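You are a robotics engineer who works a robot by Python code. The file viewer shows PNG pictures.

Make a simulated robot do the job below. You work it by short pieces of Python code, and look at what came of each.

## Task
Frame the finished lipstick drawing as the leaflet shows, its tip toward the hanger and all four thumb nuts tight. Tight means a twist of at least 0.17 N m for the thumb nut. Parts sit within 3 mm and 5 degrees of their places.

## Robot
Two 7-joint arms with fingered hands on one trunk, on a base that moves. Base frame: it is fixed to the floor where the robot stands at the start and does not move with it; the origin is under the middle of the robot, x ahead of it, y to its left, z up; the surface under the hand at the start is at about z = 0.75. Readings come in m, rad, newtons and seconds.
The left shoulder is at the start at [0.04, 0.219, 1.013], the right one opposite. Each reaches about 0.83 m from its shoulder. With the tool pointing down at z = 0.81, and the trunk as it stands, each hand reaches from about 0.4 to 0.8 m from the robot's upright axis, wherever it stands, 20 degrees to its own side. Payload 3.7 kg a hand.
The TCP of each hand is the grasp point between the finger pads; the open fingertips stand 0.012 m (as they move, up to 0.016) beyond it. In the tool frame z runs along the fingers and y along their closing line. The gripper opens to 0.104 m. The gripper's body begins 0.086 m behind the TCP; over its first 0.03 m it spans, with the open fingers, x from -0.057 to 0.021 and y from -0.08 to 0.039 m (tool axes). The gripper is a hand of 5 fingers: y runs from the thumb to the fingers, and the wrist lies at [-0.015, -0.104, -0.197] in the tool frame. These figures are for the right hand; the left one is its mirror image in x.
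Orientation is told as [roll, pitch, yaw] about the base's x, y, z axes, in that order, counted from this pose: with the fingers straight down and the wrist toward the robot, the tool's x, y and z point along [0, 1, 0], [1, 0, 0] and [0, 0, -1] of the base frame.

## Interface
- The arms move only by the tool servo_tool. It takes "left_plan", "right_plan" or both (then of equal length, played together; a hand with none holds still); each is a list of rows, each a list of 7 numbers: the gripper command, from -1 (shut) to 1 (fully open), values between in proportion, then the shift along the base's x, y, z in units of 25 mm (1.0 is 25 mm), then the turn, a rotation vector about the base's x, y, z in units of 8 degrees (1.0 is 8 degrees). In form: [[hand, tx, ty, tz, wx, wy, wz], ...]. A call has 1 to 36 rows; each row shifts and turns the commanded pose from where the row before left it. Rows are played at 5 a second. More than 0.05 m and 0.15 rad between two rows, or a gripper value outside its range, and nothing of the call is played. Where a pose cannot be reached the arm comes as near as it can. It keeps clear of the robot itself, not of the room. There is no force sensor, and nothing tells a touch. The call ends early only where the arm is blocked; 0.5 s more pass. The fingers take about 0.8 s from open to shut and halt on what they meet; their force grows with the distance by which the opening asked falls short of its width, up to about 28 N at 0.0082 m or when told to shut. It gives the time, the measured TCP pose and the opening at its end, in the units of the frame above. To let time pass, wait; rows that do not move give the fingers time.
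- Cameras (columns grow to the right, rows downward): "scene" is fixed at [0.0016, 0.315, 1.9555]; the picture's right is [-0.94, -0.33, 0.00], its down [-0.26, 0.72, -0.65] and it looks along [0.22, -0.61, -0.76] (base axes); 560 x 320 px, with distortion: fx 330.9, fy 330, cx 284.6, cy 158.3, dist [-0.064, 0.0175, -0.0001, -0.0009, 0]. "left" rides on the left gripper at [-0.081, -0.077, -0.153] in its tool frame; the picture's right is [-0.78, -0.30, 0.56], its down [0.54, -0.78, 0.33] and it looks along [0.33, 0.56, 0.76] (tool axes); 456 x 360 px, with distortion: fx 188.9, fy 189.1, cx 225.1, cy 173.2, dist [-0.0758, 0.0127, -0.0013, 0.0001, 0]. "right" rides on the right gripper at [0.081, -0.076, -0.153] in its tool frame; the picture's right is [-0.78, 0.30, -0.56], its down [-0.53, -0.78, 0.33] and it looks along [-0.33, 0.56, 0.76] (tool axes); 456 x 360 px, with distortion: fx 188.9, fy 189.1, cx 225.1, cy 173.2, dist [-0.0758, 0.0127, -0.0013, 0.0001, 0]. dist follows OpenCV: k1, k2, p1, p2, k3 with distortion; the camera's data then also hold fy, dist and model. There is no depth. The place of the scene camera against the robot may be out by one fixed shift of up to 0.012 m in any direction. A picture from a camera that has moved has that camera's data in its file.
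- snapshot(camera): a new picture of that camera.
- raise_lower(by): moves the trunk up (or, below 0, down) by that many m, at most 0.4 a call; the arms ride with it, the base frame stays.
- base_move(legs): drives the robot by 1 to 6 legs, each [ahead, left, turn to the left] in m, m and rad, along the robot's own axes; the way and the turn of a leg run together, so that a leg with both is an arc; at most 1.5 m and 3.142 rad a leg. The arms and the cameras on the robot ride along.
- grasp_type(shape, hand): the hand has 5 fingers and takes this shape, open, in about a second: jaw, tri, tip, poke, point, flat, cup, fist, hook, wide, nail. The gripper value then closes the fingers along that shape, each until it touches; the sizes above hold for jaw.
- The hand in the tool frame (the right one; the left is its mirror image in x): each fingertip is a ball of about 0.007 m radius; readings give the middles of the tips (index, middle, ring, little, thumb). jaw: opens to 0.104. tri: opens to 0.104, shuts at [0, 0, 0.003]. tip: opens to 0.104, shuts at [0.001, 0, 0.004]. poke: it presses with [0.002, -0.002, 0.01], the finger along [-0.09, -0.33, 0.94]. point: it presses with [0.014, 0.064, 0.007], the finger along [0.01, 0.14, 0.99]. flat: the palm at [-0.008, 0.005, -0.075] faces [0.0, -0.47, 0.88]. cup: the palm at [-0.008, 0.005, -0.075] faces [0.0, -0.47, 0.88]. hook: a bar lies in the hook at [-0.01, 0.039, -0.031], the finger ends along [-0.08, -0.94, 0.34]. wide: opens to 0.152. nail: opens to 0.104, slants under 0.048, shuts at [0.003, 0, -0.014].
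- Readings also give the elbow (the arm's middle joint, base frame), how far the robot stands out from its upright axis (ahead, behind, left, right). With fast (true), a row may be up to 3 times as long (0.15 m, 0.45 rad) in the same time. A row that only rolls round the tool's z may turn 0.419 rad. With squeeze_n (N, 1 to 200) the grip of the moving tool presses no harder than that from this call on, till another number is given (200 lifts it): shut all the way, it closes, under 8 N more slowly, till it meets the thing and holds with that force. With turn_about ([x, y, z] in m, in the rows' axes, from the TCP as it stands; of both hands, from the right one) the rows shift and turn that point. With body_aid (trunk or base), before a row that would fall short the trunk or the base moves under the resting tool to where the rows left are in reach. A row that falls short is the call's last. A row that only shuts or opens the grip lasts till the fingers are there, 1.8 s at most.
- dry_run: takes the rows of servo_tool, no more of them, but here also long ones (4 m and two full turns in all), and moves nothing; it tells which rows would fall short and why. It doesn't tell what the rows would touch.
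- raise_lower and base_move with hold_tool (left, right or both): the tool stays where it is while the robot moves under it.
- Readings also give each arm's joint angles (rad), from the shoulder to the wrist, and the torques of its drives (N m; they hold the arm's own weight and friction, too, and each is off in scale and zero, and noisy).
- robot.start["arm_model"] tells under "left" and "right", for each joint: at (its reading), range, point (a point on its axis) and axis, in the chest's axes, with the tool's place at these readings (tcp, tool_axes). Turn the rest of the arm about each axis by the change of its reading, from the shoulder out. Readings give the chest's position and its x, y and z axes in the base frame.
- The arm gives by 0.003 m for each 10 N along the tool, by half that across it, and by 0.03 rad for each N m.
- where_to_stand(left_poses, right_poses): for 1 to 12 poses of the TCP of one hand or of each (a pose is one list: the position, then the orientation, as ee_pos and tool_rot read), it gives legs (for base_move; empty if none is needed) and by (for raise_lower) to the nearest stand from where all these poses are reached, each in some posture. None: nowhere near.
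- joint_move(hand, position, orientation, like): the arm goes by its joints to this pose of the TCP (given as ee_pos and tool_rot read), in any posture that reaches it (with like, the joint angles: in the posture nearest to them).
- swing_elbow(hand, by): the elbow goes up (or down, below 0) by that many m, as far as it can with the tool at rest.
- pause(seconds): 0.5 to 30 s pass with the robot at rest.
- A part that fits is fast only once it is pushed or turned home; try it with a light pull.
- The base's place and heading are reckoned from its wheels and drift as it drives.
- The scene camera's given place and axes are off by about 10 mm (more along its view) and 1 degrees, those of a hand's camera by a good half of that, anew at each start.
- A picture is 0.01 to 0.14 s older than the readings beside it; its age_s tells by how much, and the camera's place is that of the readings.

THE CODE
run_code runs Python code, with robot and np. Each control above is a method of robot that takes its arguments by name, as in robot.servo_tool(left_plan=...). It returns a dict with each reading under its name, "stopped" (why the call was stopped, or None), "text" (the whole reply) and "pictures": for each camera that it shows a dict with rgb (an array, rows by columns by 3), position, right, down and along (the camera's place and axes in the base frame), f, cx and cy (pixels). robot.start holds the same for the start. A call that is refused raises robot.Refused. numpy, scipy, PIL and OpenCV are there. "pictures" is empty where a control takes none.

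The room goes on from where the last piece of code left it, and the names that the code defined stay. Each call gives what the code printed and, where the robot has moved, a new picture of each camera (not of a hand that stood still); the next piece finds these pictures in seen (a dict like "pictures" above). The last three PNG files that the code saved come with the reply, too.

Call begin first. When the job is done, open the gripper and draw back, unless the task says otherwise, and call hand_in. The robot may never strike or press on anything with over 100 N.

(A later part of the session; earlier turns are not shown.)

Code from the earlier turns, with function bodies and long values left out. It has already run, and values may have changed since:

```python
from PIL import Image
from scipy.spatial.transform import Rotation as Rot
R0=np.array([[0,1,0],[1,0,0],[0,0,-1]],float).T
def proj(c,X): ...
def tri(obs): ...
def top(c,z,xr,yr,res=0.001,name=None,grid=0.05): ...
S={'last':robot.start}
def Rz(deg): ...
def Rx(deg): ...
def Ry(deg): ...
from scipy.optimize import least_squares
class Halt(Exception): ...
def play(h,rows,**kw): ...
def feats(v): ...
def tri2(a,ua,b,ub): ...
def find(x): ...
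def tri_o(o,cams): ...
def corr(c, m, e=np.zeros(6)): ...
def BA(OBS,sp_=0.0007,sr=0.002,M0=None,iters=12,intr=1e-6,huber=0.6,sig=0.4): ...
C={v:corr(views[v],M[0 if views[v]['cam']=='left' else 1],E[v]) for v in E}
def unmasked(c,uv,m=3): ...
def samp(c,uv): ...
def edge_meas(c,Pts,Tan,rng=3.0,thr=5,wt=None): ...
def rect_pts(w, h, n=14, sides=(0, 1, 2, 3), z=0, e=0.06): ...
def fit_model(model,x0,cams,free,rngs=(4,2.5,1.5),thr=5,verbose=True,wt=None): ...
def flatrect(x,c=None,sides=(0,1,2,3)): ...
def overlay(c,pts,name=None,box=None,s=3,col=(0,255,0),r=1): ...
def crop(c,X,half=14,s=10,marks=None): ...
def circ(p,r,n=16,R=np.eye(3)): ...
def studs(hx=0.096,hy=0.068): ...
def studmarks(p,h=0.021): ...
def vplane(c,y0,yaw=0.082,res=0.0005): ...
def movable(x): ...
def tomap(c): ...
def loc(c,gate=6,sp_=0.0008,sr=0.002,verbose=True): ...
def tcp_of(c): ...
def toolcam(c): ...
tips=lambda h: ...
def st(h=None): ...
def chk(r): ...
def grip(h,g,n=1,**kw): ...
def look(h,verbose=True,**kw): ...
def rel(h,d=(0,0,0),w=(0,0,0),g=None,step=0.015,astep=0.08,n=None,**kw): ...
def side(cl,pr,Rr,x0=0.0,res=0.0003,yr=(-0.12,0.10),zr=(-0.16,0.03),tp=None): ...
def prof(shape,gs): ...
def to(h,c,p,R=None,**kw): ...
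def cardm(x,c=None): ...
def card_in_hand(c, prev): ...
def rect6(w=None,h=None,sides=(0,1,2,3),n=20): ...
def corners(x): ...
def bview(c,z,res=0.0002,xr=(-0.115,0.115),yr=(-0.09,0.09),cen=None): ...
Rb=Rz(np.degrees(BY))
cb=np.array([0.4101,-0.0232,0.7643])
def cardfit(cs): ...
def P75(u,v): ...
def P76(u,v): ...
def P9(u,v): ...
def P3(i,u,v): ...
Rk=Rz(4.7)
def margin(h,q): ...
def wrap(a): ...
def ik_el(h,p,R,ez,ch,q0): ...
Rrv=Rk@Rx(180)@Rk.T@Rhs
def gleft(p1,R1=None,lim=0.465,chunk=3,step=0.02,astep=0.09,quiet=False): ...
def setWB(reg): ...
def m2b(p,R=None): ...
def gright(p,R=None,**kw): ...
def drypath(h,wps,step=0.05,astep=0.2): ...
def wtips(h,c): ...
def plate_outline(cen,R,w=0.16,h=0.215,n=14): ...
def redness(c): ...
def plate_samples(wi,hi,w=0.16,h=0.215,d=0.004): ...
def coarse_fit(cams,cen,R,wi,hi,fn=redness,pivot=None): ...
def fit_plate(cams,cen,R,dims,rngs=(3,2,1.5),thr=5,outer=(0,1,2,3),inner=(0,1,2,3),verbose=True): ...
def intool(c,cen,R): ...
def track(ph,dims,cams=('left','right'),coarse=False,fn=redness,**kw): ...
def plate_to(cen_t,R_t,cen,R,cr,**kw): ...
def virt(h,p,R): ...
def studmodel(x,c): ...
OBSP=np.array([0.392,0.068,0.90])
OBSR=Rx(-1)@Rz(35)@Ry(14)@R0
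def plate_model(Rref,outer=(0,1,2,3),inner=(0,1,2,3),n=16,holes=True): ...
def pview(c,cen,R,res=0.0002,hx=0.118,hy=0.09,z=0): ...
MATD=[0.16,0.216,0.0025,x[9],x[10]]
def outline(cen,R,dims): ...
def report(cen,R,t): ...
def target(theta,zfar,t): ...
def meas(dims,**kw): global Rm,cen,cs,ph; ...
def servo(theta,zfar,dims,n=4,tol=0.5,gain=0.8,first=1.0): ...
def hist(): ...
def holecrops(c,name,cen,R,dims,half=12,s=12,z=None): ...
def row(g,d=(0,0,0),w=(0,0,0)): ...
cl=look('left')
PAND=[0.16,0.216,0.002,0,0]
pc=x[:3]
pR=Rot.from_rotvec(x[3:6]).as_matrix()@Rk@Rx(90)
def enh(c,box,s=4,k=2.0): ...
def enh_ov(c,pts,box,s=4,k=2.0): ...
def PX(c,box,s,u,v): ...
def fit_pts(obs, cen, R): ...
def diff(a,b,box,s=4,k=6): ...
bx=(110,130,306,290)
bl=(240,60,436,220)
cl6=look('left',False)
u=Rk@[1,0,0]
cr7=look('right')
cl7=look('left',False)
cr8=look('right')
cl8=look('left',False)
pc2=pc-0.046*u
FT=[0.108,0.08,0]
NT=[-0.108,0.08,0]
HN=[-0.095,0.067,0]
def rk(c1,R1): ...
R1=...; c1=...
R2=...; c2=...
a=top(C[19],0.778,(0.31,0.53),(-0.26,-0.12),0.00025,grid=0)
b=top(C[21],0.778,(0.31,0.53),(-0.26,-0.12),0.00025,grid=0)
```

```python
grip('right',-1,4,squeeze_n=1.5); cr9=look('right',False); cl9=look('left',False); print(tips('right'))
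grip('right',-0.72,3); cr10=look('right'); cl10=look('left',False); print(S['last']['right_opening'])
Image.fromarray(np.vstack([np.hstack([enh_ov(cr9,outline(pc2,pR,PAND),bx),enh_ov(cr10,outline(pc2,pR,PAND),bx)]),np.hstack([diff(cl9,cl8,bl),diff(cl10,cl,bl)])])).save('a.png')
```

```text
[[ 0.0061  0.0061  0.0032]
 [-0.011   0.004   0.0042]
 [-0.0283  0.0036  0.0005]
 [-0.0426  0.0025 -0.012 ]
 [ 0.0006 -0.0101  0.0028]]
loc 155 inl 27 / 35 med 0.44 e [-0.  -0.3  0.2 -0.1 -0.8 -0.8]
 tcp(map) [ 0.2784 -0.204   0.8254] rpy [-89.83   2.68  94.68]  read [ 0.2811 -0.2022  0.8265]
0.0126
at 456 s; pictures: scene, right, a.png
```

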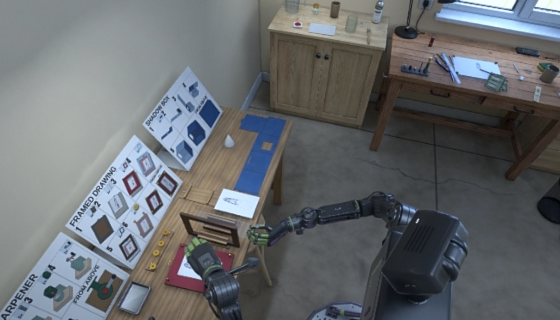

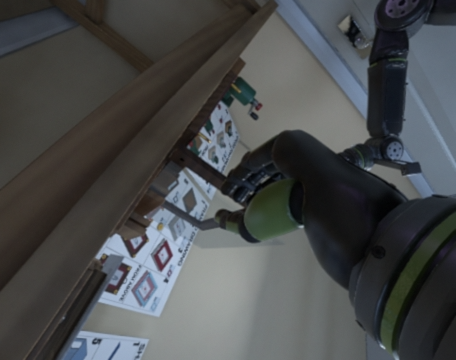

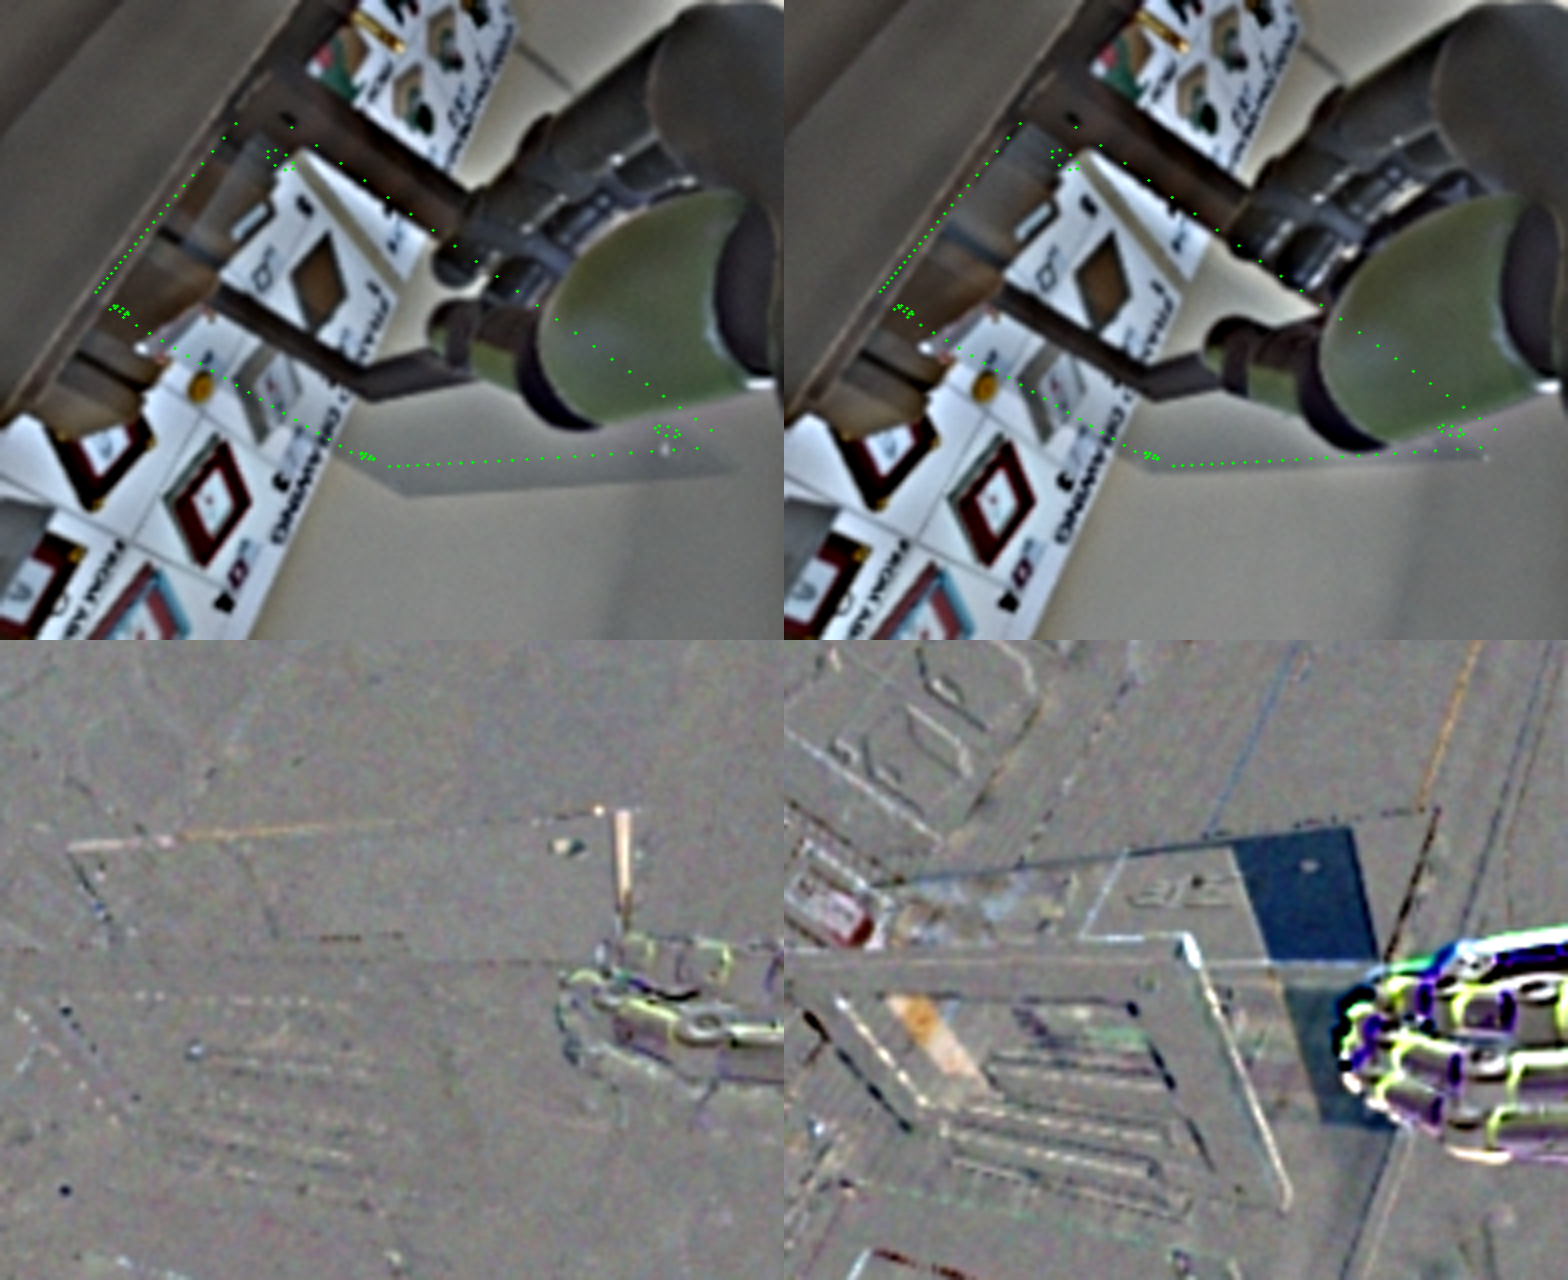

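```python
def fit_slot(obs,u0):
    def f(x):
        R=Rk@Rx(90+x[1]); c=Rk@[x[0],-0.2245,0.7543]+R@[0,0.08,0]
        return np.concatenate([proj(cm,c+R@np.array(L))[0]-uv for (cm,uv),L in obs])
    s=least_squares(f,[u0,0.9]); print('slot fit',s.x,np.round(s.fun,1)); R=Rk@Rx(90+s.x[1]); return Rk@[s.x[0],-0.2245,0.7543]+R@[0,0.08,0],R
pc2,pR2=fit_slot([(PX(cl10,bl,4,1351-784,826-640),NT),(PX(cl10,bl,4,1311-784,866-640),HN),(PX(cr10,bx,4,1487-784,458),NT),(PX(cr10,bx,4,1152-784,474),FT)],0.372)
un=(Rk.T@pc2)[0]-0.108; print('near edge',un)
Rg=Rk@Rx(-2)@Rk.T@Rrv
to('right',cr10,Rk@[un+0.018,-0.2250,0.800],Rg,step=0.008); cr=look('right'); print(Rk.T@cr['p'])
r=grip('right',-0.98,3,squeeze_n=6); print(r['right_opening'],r['right_fingertips']); cla=look('left',False)
rel('right',-0.008*u,step=0.003); clb=look('left',False); cr=look('right'); print(Rk.T@cr['p'])
Image.fromarray(np.hstack([diff(cla,cl10,bl),diff(clb,cla,bl)])).save('a.png')
```

```text
slot fit [0.3704 1.963 ] [ 0.5  0.3  0.5 -0.3 -1.2 -0.7 -0.9 -0.1]
near edge 0.2623608422156503
loc 157 inl 3 / 10 med 1.04 e [-0.   0.1 -0.1 -0.4  0.3  0.4]
 tcp(map) [ 0.2983 -0.2009  0.7992] rpy [-89.75   2.14  95.29]  read [ 0.3001 -0.1999  0.8005]
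[ 0.2809 -0.2247  0.7992]
0.0 [[0.0054, 0.0065, 0.0043], [-0.011, 0.0048, 0.0053], [-0.0276, 0.0039, 0.0003], [-0.0427, 0.0033, -0.0124], [0.0001, -0.0081, 0.003]]
loc 160 inl 4 / 9 med 1.16 e [-0.   0.1  0.1 -0.1 -0.3  0.3]
 tcp(map) [ 0.2922 -0.2012  0.7993] rpy [-89.66   2.27  95.26]  read [ 0.294  -0.2014  0.7994]
[ 0.2747 -0.2244  0.7993]
at 465 s; pictures: scene, right, a.png
```

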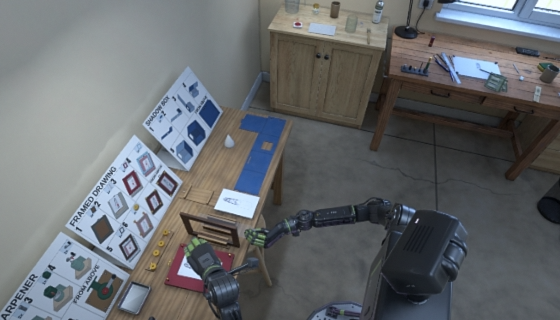

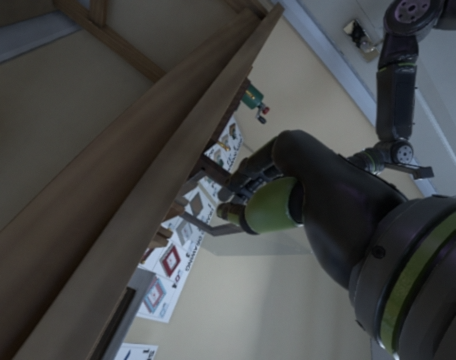

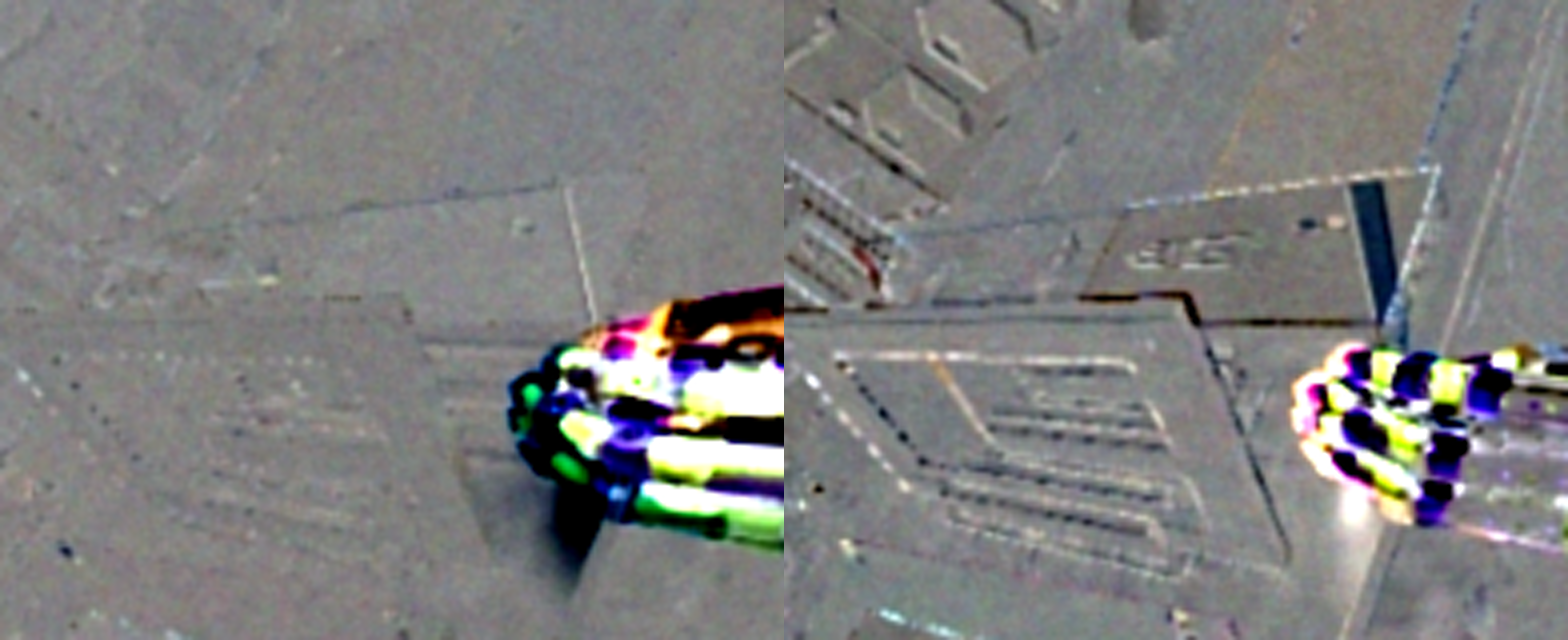

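```python
rel('right',-0.009*u+[0,0,0.0005],step=0.003); clc=look('left',False)
grip('right',-0.72,2); cld=look('left',False)
cr=look('right',False); to('right',cr,Rk@[0.27,-0.2262,0.819],Rk@Rx(-5)@Rk.T@Rrv,step=0.008); cr=look('right'); cle=look('left',False); print(Rk.T@cr['p'])
pc3=pc2-0.016*u
Image.fromarray(np.vstack([np.hstack([enh_ov(cr,outline(pc3,pR2,PAND),bx),enh_ov(cle,outline(pc3,pR2,PAND),bl)]),np.hstack([diff(clc,clb,bl),diff(cle,cl,bl)])])).save('a.png')
```

```text
loc 164 inl 29 / 36 med 0.45 e [ 0.1 -0.1  0.1 -0.2 -0.5 -0.6]
 tcp(map) [ 0.2883 -0.2035  0.8192] rpy [-90.34   4.55  94.58]  read [ 0.2889 -0.2028  0.8216]
[ 0.2706 -0.2264  0.8192]
at 475 s; pictures: scene, right, a.png
```

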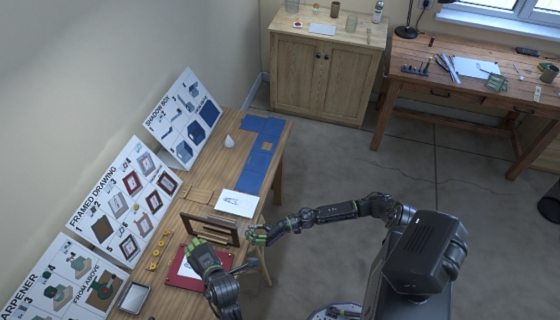

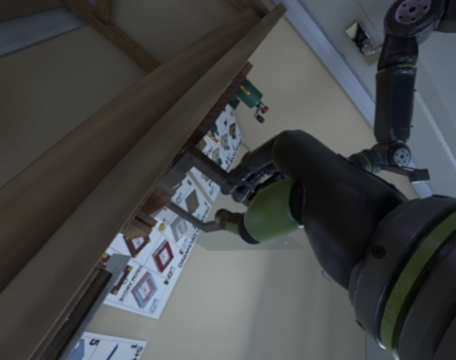

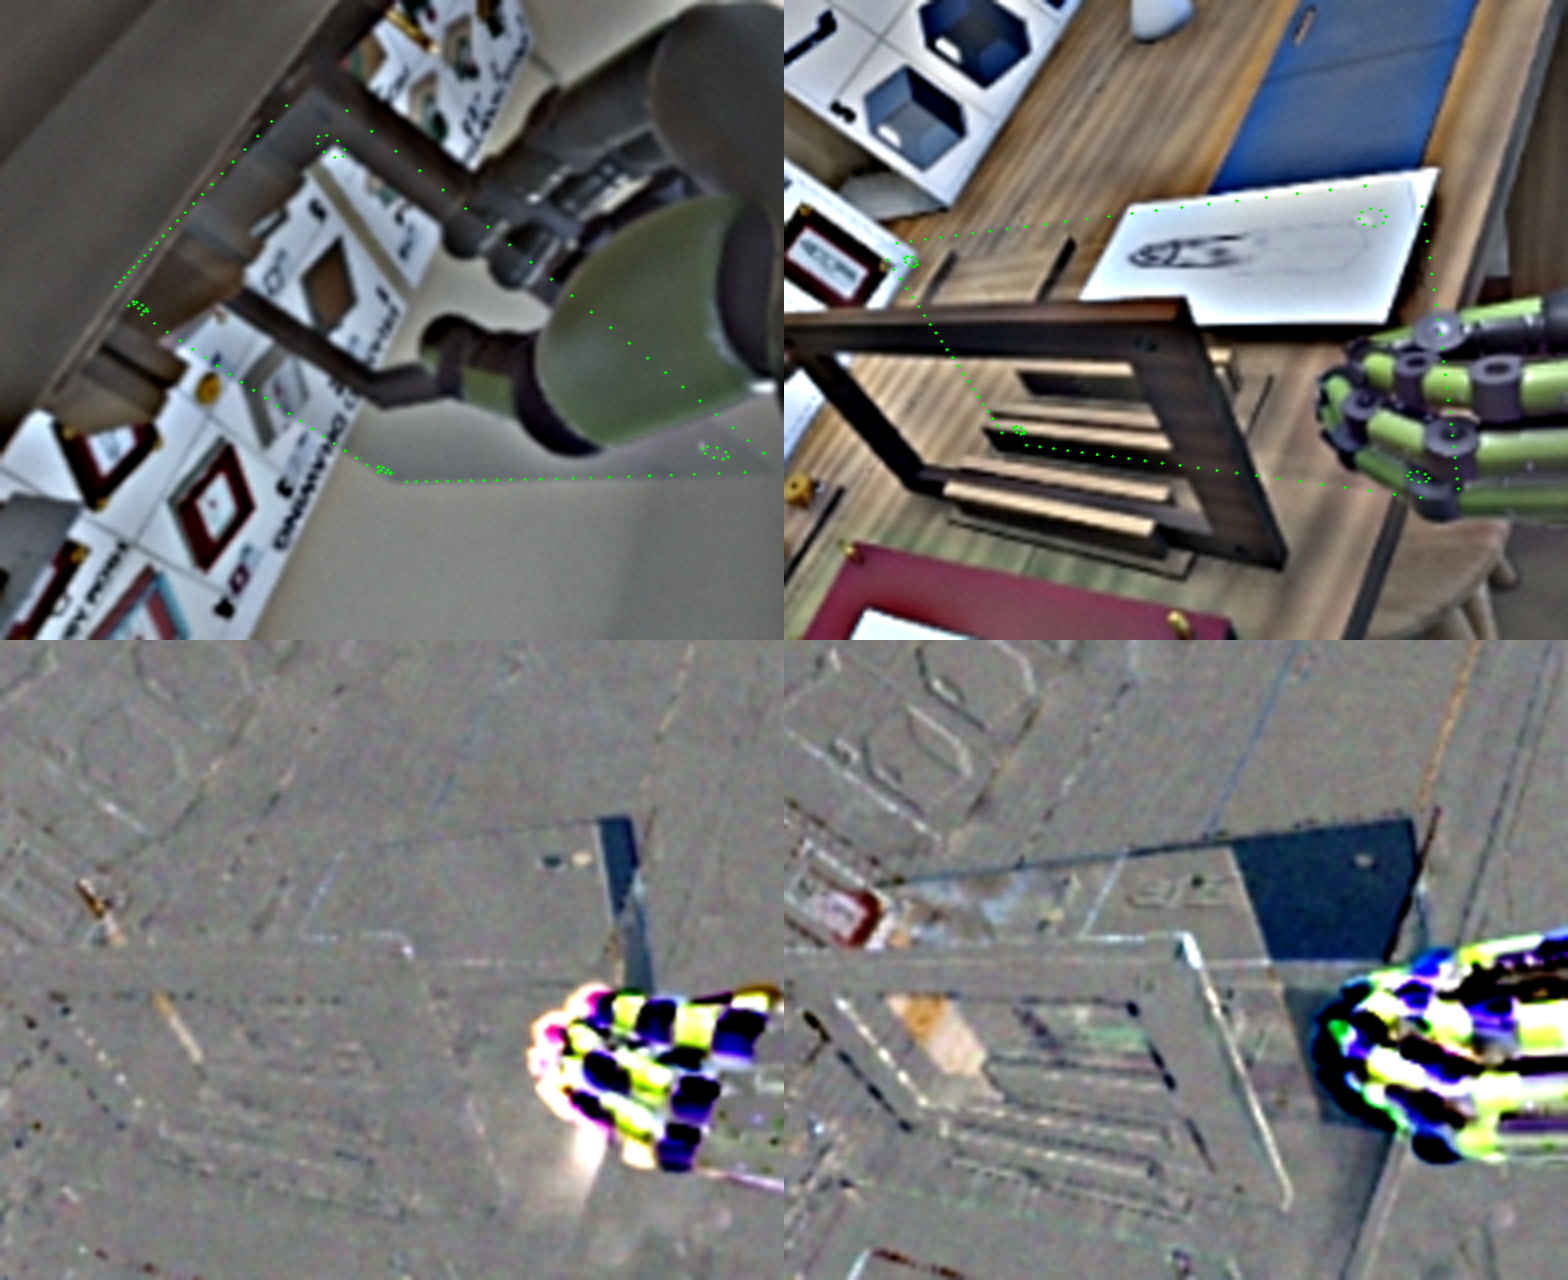

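```python
pc3=pc2-0.0145*u
to('right',cr,Rk@[0.308,-0.2262,0.819],step=0.006); cr=look('right'); print(Rk.T@cr['p']); clf=look('left',False)
r=grip('right',-1,3,squeeze_n=15); print(r['right_opening'],r['right_fingertips']); clg=look('left',False); crg=look('right',False)
rel('right',[0,0,0.015],step=0.005); clh=look('left',False); crh=look('right')
bx2=(110,110,356,310)
Image.fromarray(np.vstack([np.hstack([enh(crg,bx),enh(crh,bx)]),np.hstack([diff(clg,cle,bl),diff(clh,clg,bl)])])).save('a.png')
```

```text
loc 166 inl 21 / 28 med 0.54 e [ 0.2 -0.3  0.2 -0.7 -0.4 -1.7]
 tcp(map) [ 0.3251 -0.2008  0.8212] rpy [-90.22   5.03  94.57]  read [ 0.327  -0.1995  0.8212]
[ 0.3076 -0.2268  0.8212]
0.0015 [[0.0069, 0.0061, 0.0046], [-0.0098, 0.0048, 0.0027], [-0.0282, 0.0029, 0.0005], [-0.0419, 0.0046, -0.0121], [0.0004, -0.007, 0.0012]]
loc 171 inl 31 / 49 med 0.62 e [ 0.3 -0.1  0.5 -0.4 -1.  -1. ]
 tcp(map) [ 0.325  -0.201   0.8336] rpy [-90.19   5.17  94.63]  read [ 0.3273 -0.201   0.8332]
at 487 s; pictures: scene, right, a.png
```

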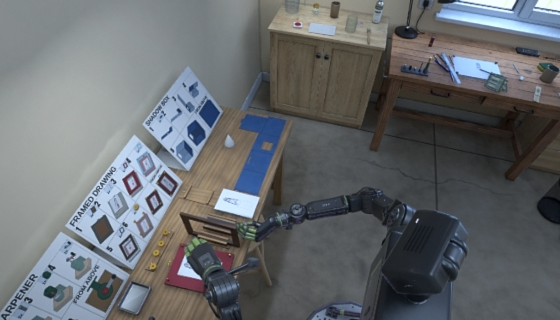

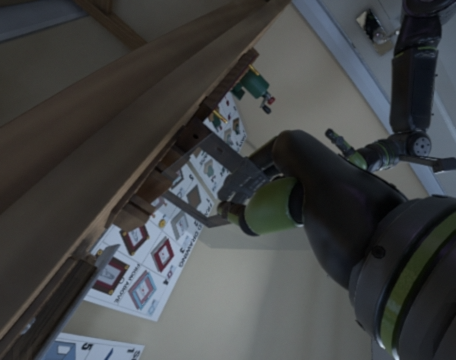

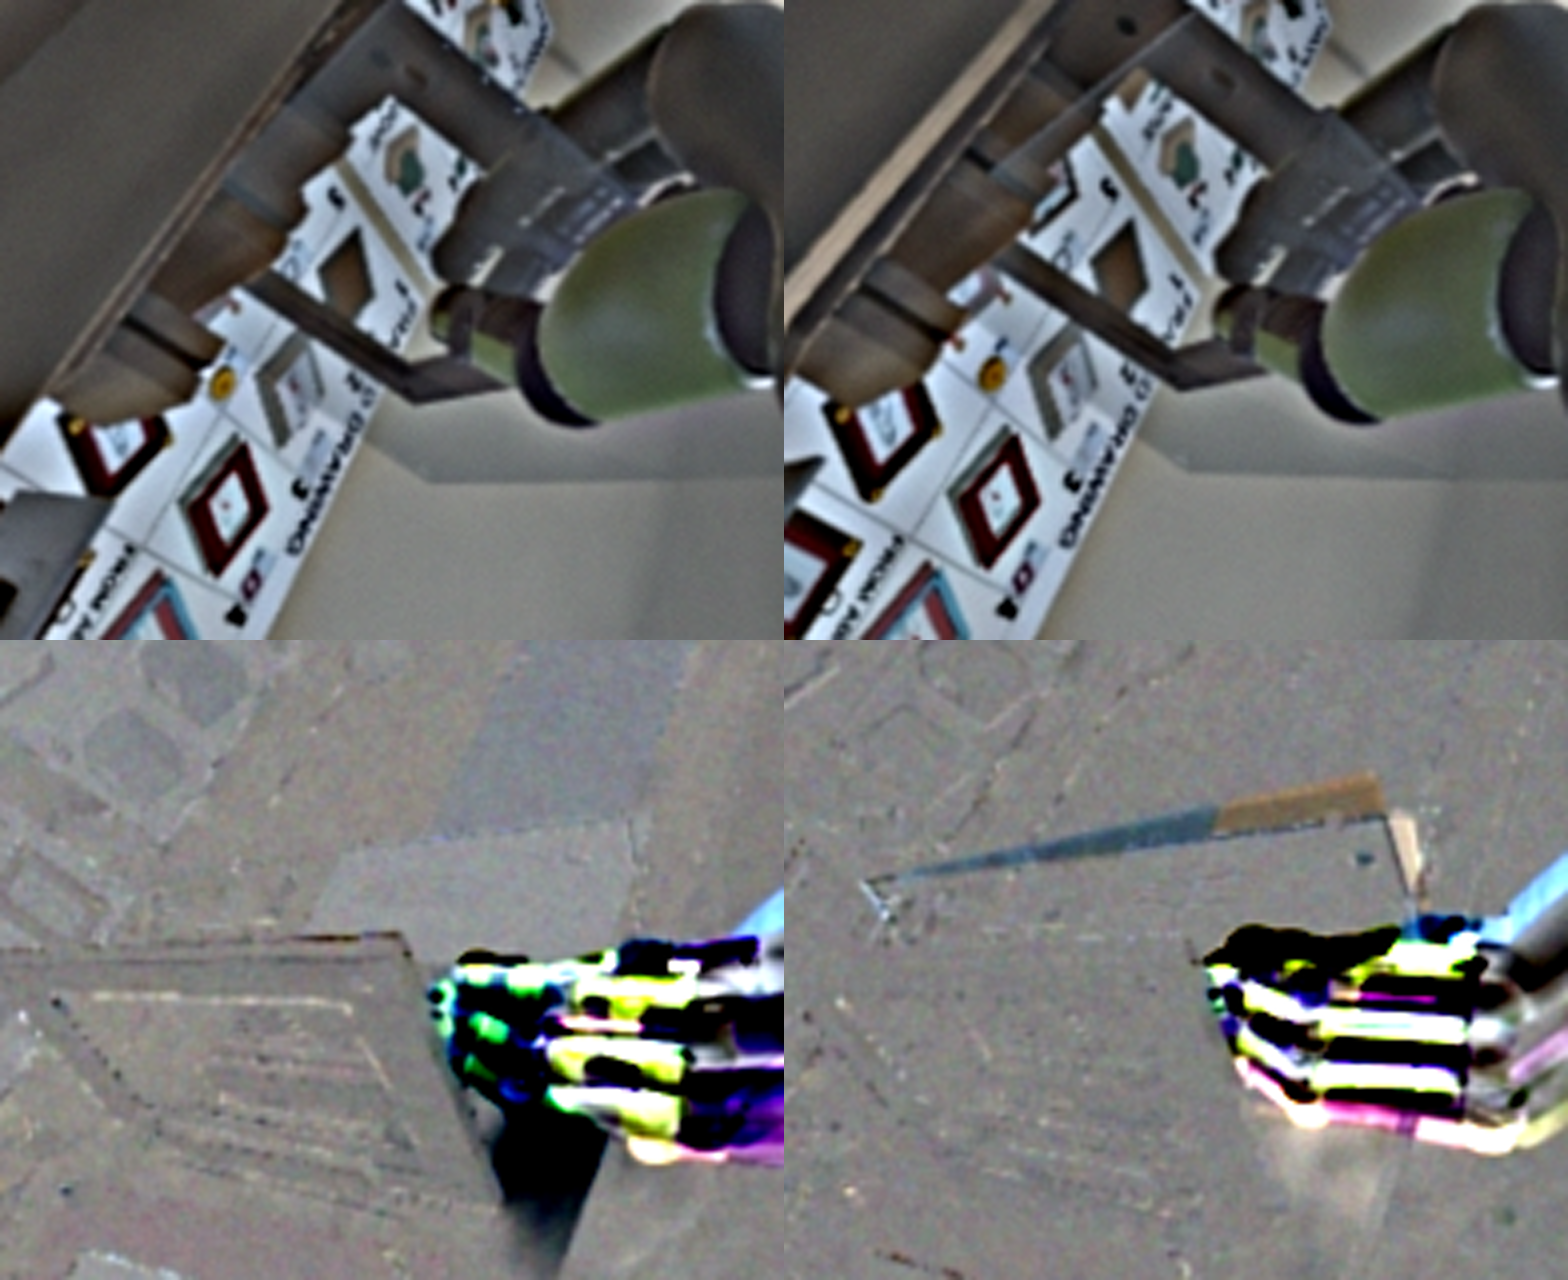

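```python
v_=Rk@[0,1,0]
rel('right',0.003*v_,Rk@[-2,0,0],n=3,squeeze_n=200); cli=look('left',False); cri=look('right'); print(Rk.T@cri['p'],tips('right'))
rel('right',[0,0,0.003],Rk@[0,-4,0],n=3); clj=look('left',False); crj=look('right'); print(Rk.T@crj['p'],tips('right'))
Image.fromarray(np.vstack([np.hstack([enh(cri,bx),enh(crj,bx)]),np.hstack([diff(cli,clh,bl),diff(clj,cli,bl)])])).save('a.png')
```

```text
loc 173 inl 33 / 45 med 0.53 e [ 0.2 -0.6 -0.  -0.5  0.4 -2.5]
 tcp(map) [ 0.3262 -0.1983  0.834 ] rpy [-90.04   6.76  94.54]  read [ 0.3276 -0.1977  0.834 ]
[ 0.3089 -0.2244  0.834 ] [[ 0.0054  0.0048  0.0045]
 [-0.0106  0.0033  0.0034]
 [-0.0279  0.0018 -0.0009]
 [-0.042   0.0035 -0.0121]
 [-0.0006 -0.0065  0.0018]]
loc 175 inl 29 / 46 med 0.62 e [ 0.2 -0.5  0.1 -0.1  0.3 -1.9]
 tcp(map) [ 0.3236 -0.1985  0.8371] rpy [-93.86   6.77  94.17]  read [ 0.3267 -0.1971  0.8368]
[ 0.3063 -0.2244  0.8371] [[ 0.0054  0.0048  0.0045]
 [-0.0109  0.005   0.0036]
 [-0.0279  0.0018 -0.0009]
 [-0.042   0.0035 -0.0121]
 [-0.0006 -0.0065  0.0018]]
at 495 s; pictures: scene, right, a.png
```

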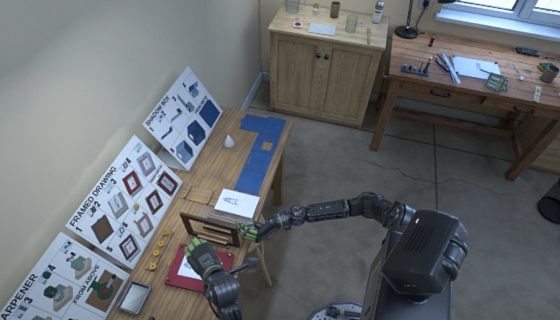

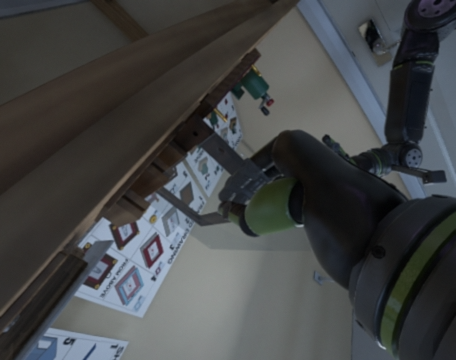

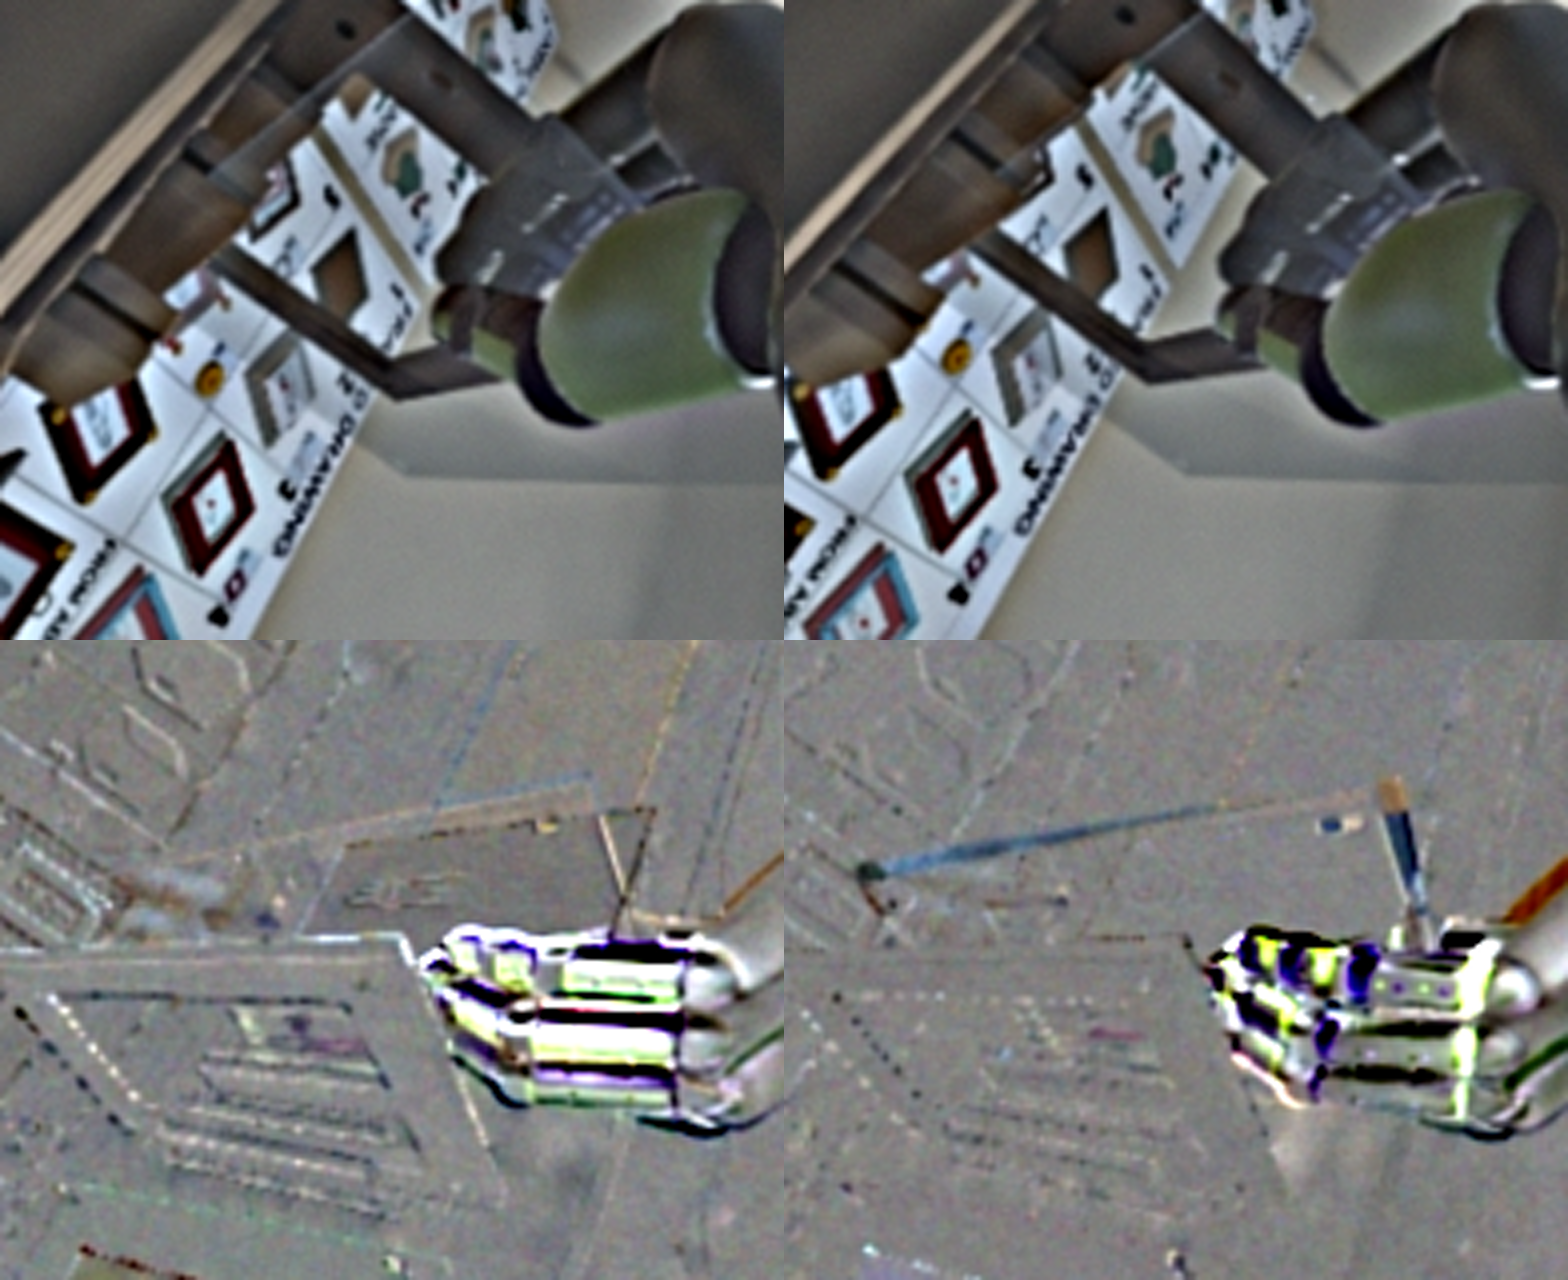

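```python
rel('right',[0,0,0.025],step=0.005); clk=look('left',False); crk=look('right')
chk(robot.pause(seconds=2)); crl=look('right',False); cll=look('left',False); print(tips('right'))
bx2=(130,110,356,290)
Image.fromarray(np.vstack([np.hstack([enh(crk,bx2),enh(crl,bx2)]),np.hstack([diff(clk,clj,(230,20,456,200)),diff(cll,cl,(230,20,456,200))])])).save('a.png')
```

```text
loc 177 inl 59 / 82 med 0.49 e [ 0.4 -0.1  0.4 -1.7 -0.9 -1.3]
 tcp(map) [ 0.324  -0.1985  0.8629] rpy [-94.21   6.95  93.82]  read [ 0.326  -0.1967  0.864 ]
[[ 0.0064  0.0058  0.003 ]
 [-0.0093  0.0054  0.0033]
 [-0.0272  0.0017 -0.0011]
 [-0.042   0.0035 -0.0121]
 [-0.0004 -0.0061  0.0024]]
at 506 s; pictures: scene, right, a.png
```

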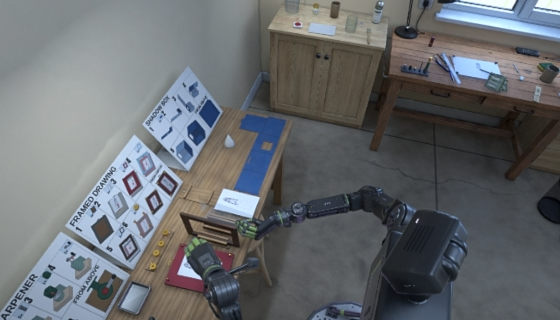

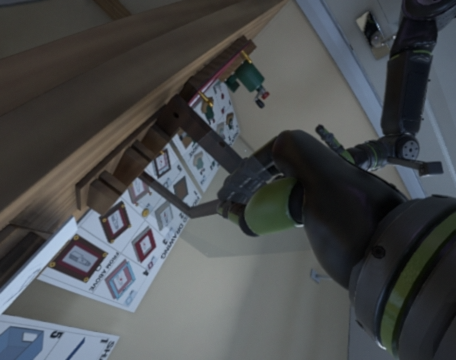

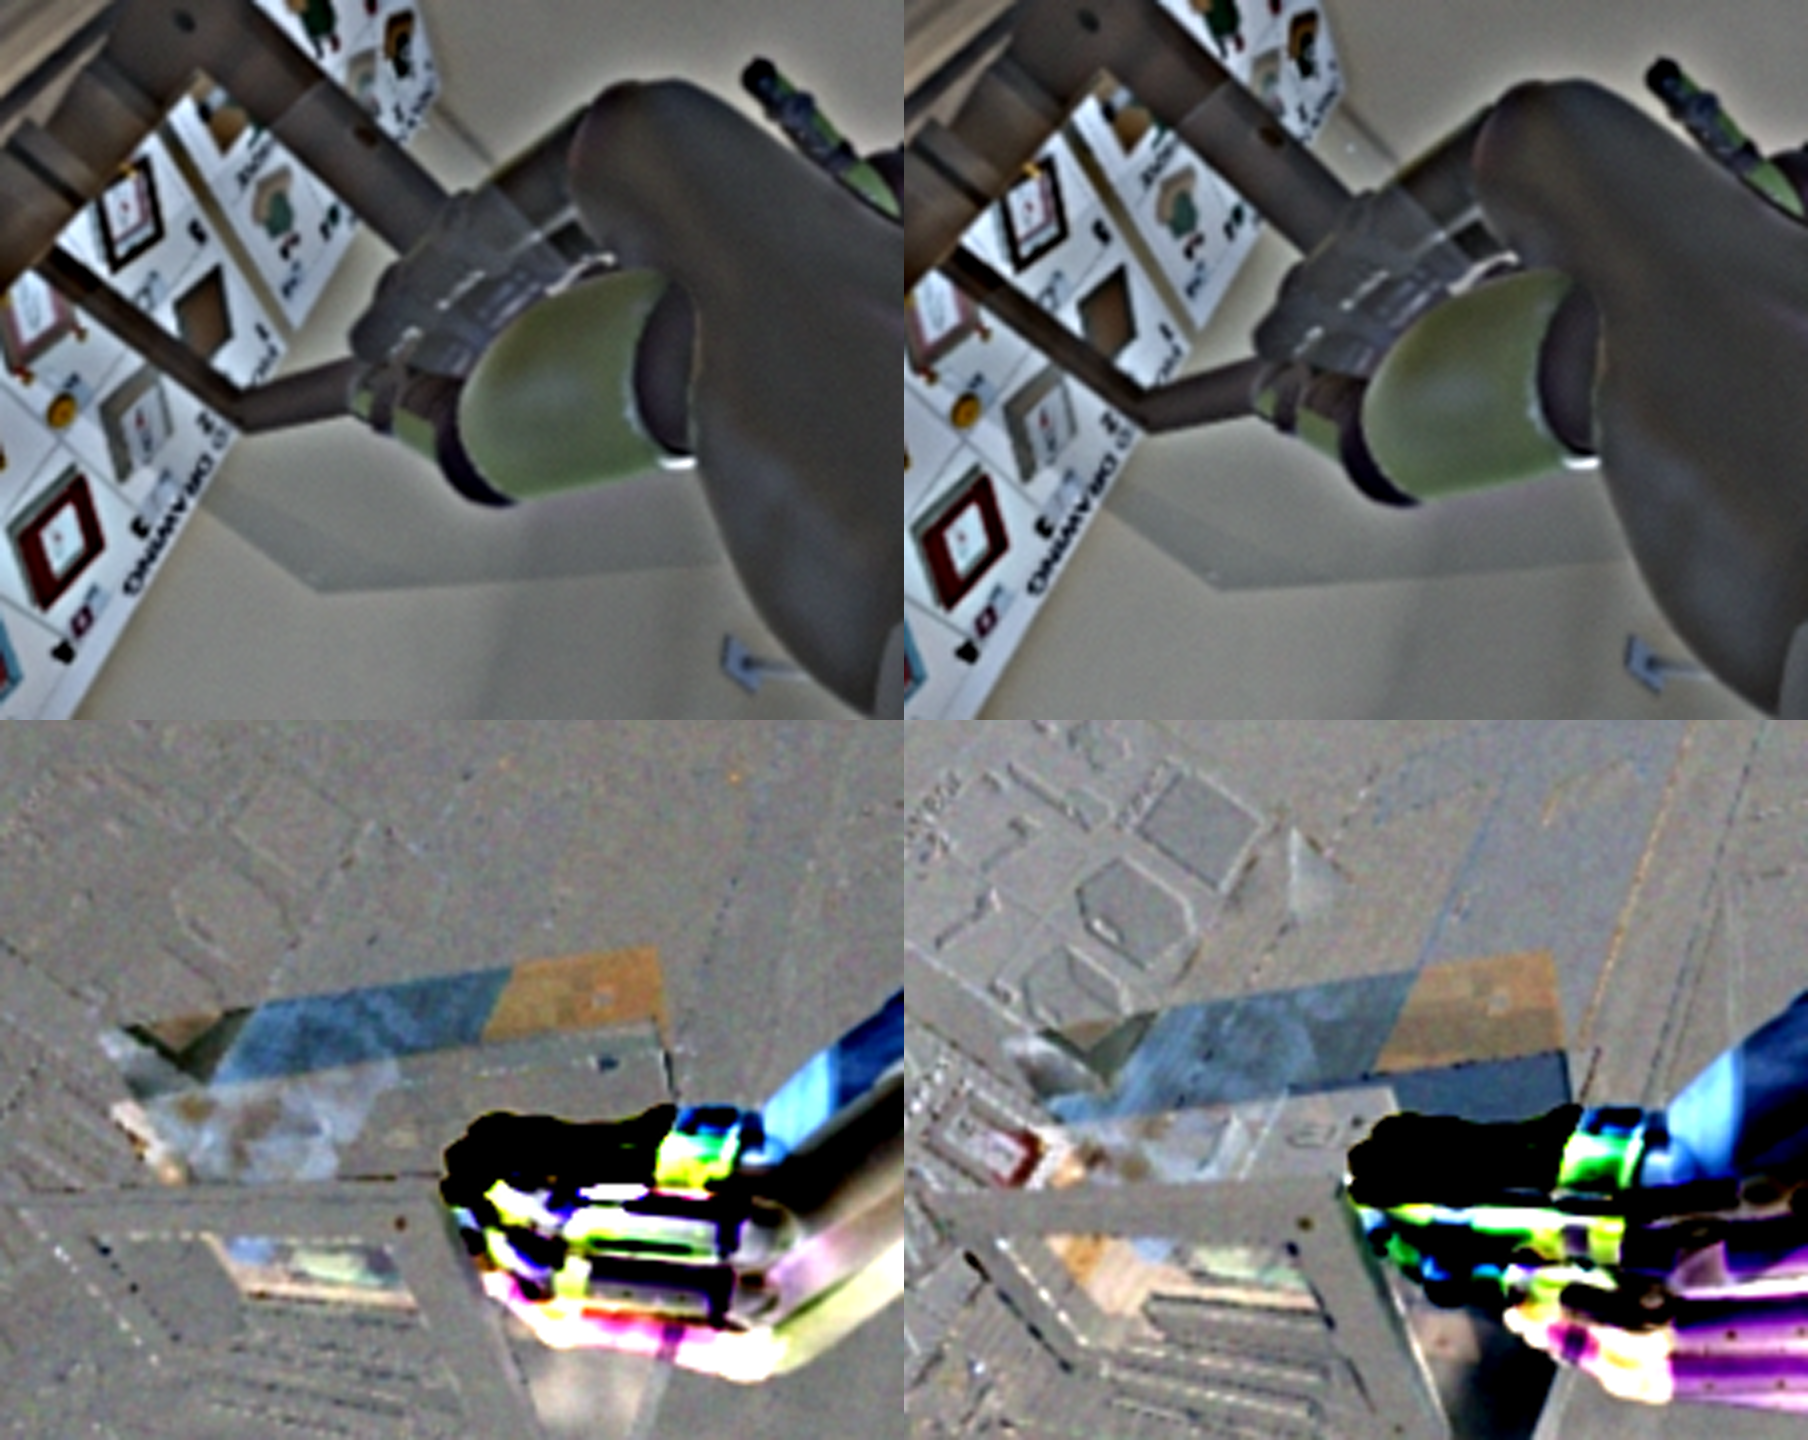

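```python
NB=[-0.108,-0.08,0];HNB=[-0.095,-0.067,0];HF=[0.095,0.067,0]; bl2=(230,20,456,200)
c1,R1=fit_pts([(PX(crl,bx2,4,318,591),FT),(PX(crl,bx2,4,321,80),NB),(PX(crl,bx2,4,367,136),HNB),(PX(cll,bl2,4,649,230),NT),(PX(cll,bl2,4,594,280),HN),(PX(cll,bl2,4,118,313),FT)],pc3+[0,0,0.042],pR); rk(c1,R1)
ph=intool(crl,c1,R1)
gleft([0.38,0.07,0.96],Rz(0)@Ry(-5)@R0,quiet=True); gleft(OBSP+[0,0.01,0.03],OBSR,quiet=True); gleft(OBSP,OBSR)
refs=[look('left') for i in range(4)]
REF=dict(refs[0]); REF['rgb']=np.mean([r['rgb'] for r in refs],0).round().astype(np.uint8); REF['fl']=np.mean([r['rgb'] for r in refs],0)
cm,Rmm=fit_plate([REF],cb+[0,0,0.001],Rb,MATD); report(cm,Rmm,0.002)
gleft([0.40,0.12,0.96],Rz(10)@R0,quiet=True); gleft([0.40,0.19,1.0],Rz(-20)@Ry(-15)@R0)
cr=look('right',False)
Image.fromarray(np.hstack([enh_ov(cr,outline(cr['p']+cr['R']@ph[0],cr['R']@ph[1],PAND),bx2),enh(REF,(230,120,456,300))])).save('a.png')
```

```text
pts resid [-1.1  0.8  4.4 -3.8 -4.7  4.2 -0.1  0.7  1.4  0.1 -3.8 -0.1]
centre [ 0.3539 -0.2343  0.8777] rot [-0.9 -1.  -6.4] 
 corners [[0.46, -0.245, 0.96], [0.462, -0.248, 0.8], [0.245, -0.221, 0.956], [0.248, -0.223, 0.796]]
in tool [-0.0103 -0.0108  0.0482] rot deg about tool xyz [5.83 3.53 5.86] TCP in plate [-0.0482 -0.014  -0.0047]
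left [0.3943, 0.0667, 0.9] [-1.  14.6 34.3] open 0.0972 elbow [0.0958, 0.1989, 1.0327] q [1.26, 0.077, -0.782, 0.925, 0.459, -1.738, 1.1]
out [0.712, 0.372, 0.306, 0.509] base [-0.2475, -0.0305, -0.007] chest [-0.2484, -0.0316, 1.116] t 515.1
loc 180 inl 88 / 105 med 0.29 e [-0.4 -0.5 -0.5 -0.   1.5 -0.5]
 tcp(map) [0.3925 0.0692 0.901 ] rpy [-1.01 14.62 34.36]  read [0.3932 0.0693 0.8998]
loc 181 inl 89 / 101 med 0.29 e [-0.4 -0.5 -0.5 -0.1  1.4 -0.4]
 tcp(map) [0.3926 0.0692 0.901 ] rpy [-1.01 14.63 34.36]  read [0.3932 0.0693 0.8998]
loc 182 inl 91 / 103 med 0.27 e [-0.4 -0.5 -0.5 -0.1  1.4 -0.4]
 tcp(map) [0.3926 0.0693 0.901 ] rpy [-1.   14.63 34.36]  read [0.3932 0.0693 0.8998]
loc 183 inl 89 / 106 med 0.30 e [-0.5 -0.5 -0.5 -0.1  1.5 -0.5]
 tcp(map) [0.3925 0.0693 0.901 ] rpy [-1.   14.63 34.36]  read [0.3932 0.0693 0.8998]
fit [ 0.4107 -0.0234  0.7665 -0.0037  0.0049  0.0013  0.16    0.216   0.002   0.0776  0.1486] n 175 med px 0.12
hole-stud (mm; x,y, underside above board) FL,FR,NL,NR: [[0.8, -0.2, 0.5], [1.0, -0.2, 0.9], [0.8, -0.5, 1.5], [1.0, -0.5, 1.9]] rot [-0.17  0.31  0.07]
left [0.4009, 0.1868, 1.0003] [ -0.1 -15.4 -20.5] open 0.0972 elbow [0.0352, 0.3619, 1.0118] q [1.107, 0.625, -0.611, 1.478, 0.922, -1.243, 0.141]
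out [0.724, 0.372, 0.473, 0.507] base [-0.2475, -0.0305, -0.007] chest [-0.2501, -0.0285, 1.1152] t 526.7
at 527 s; pictures: scene, left, a.png
```

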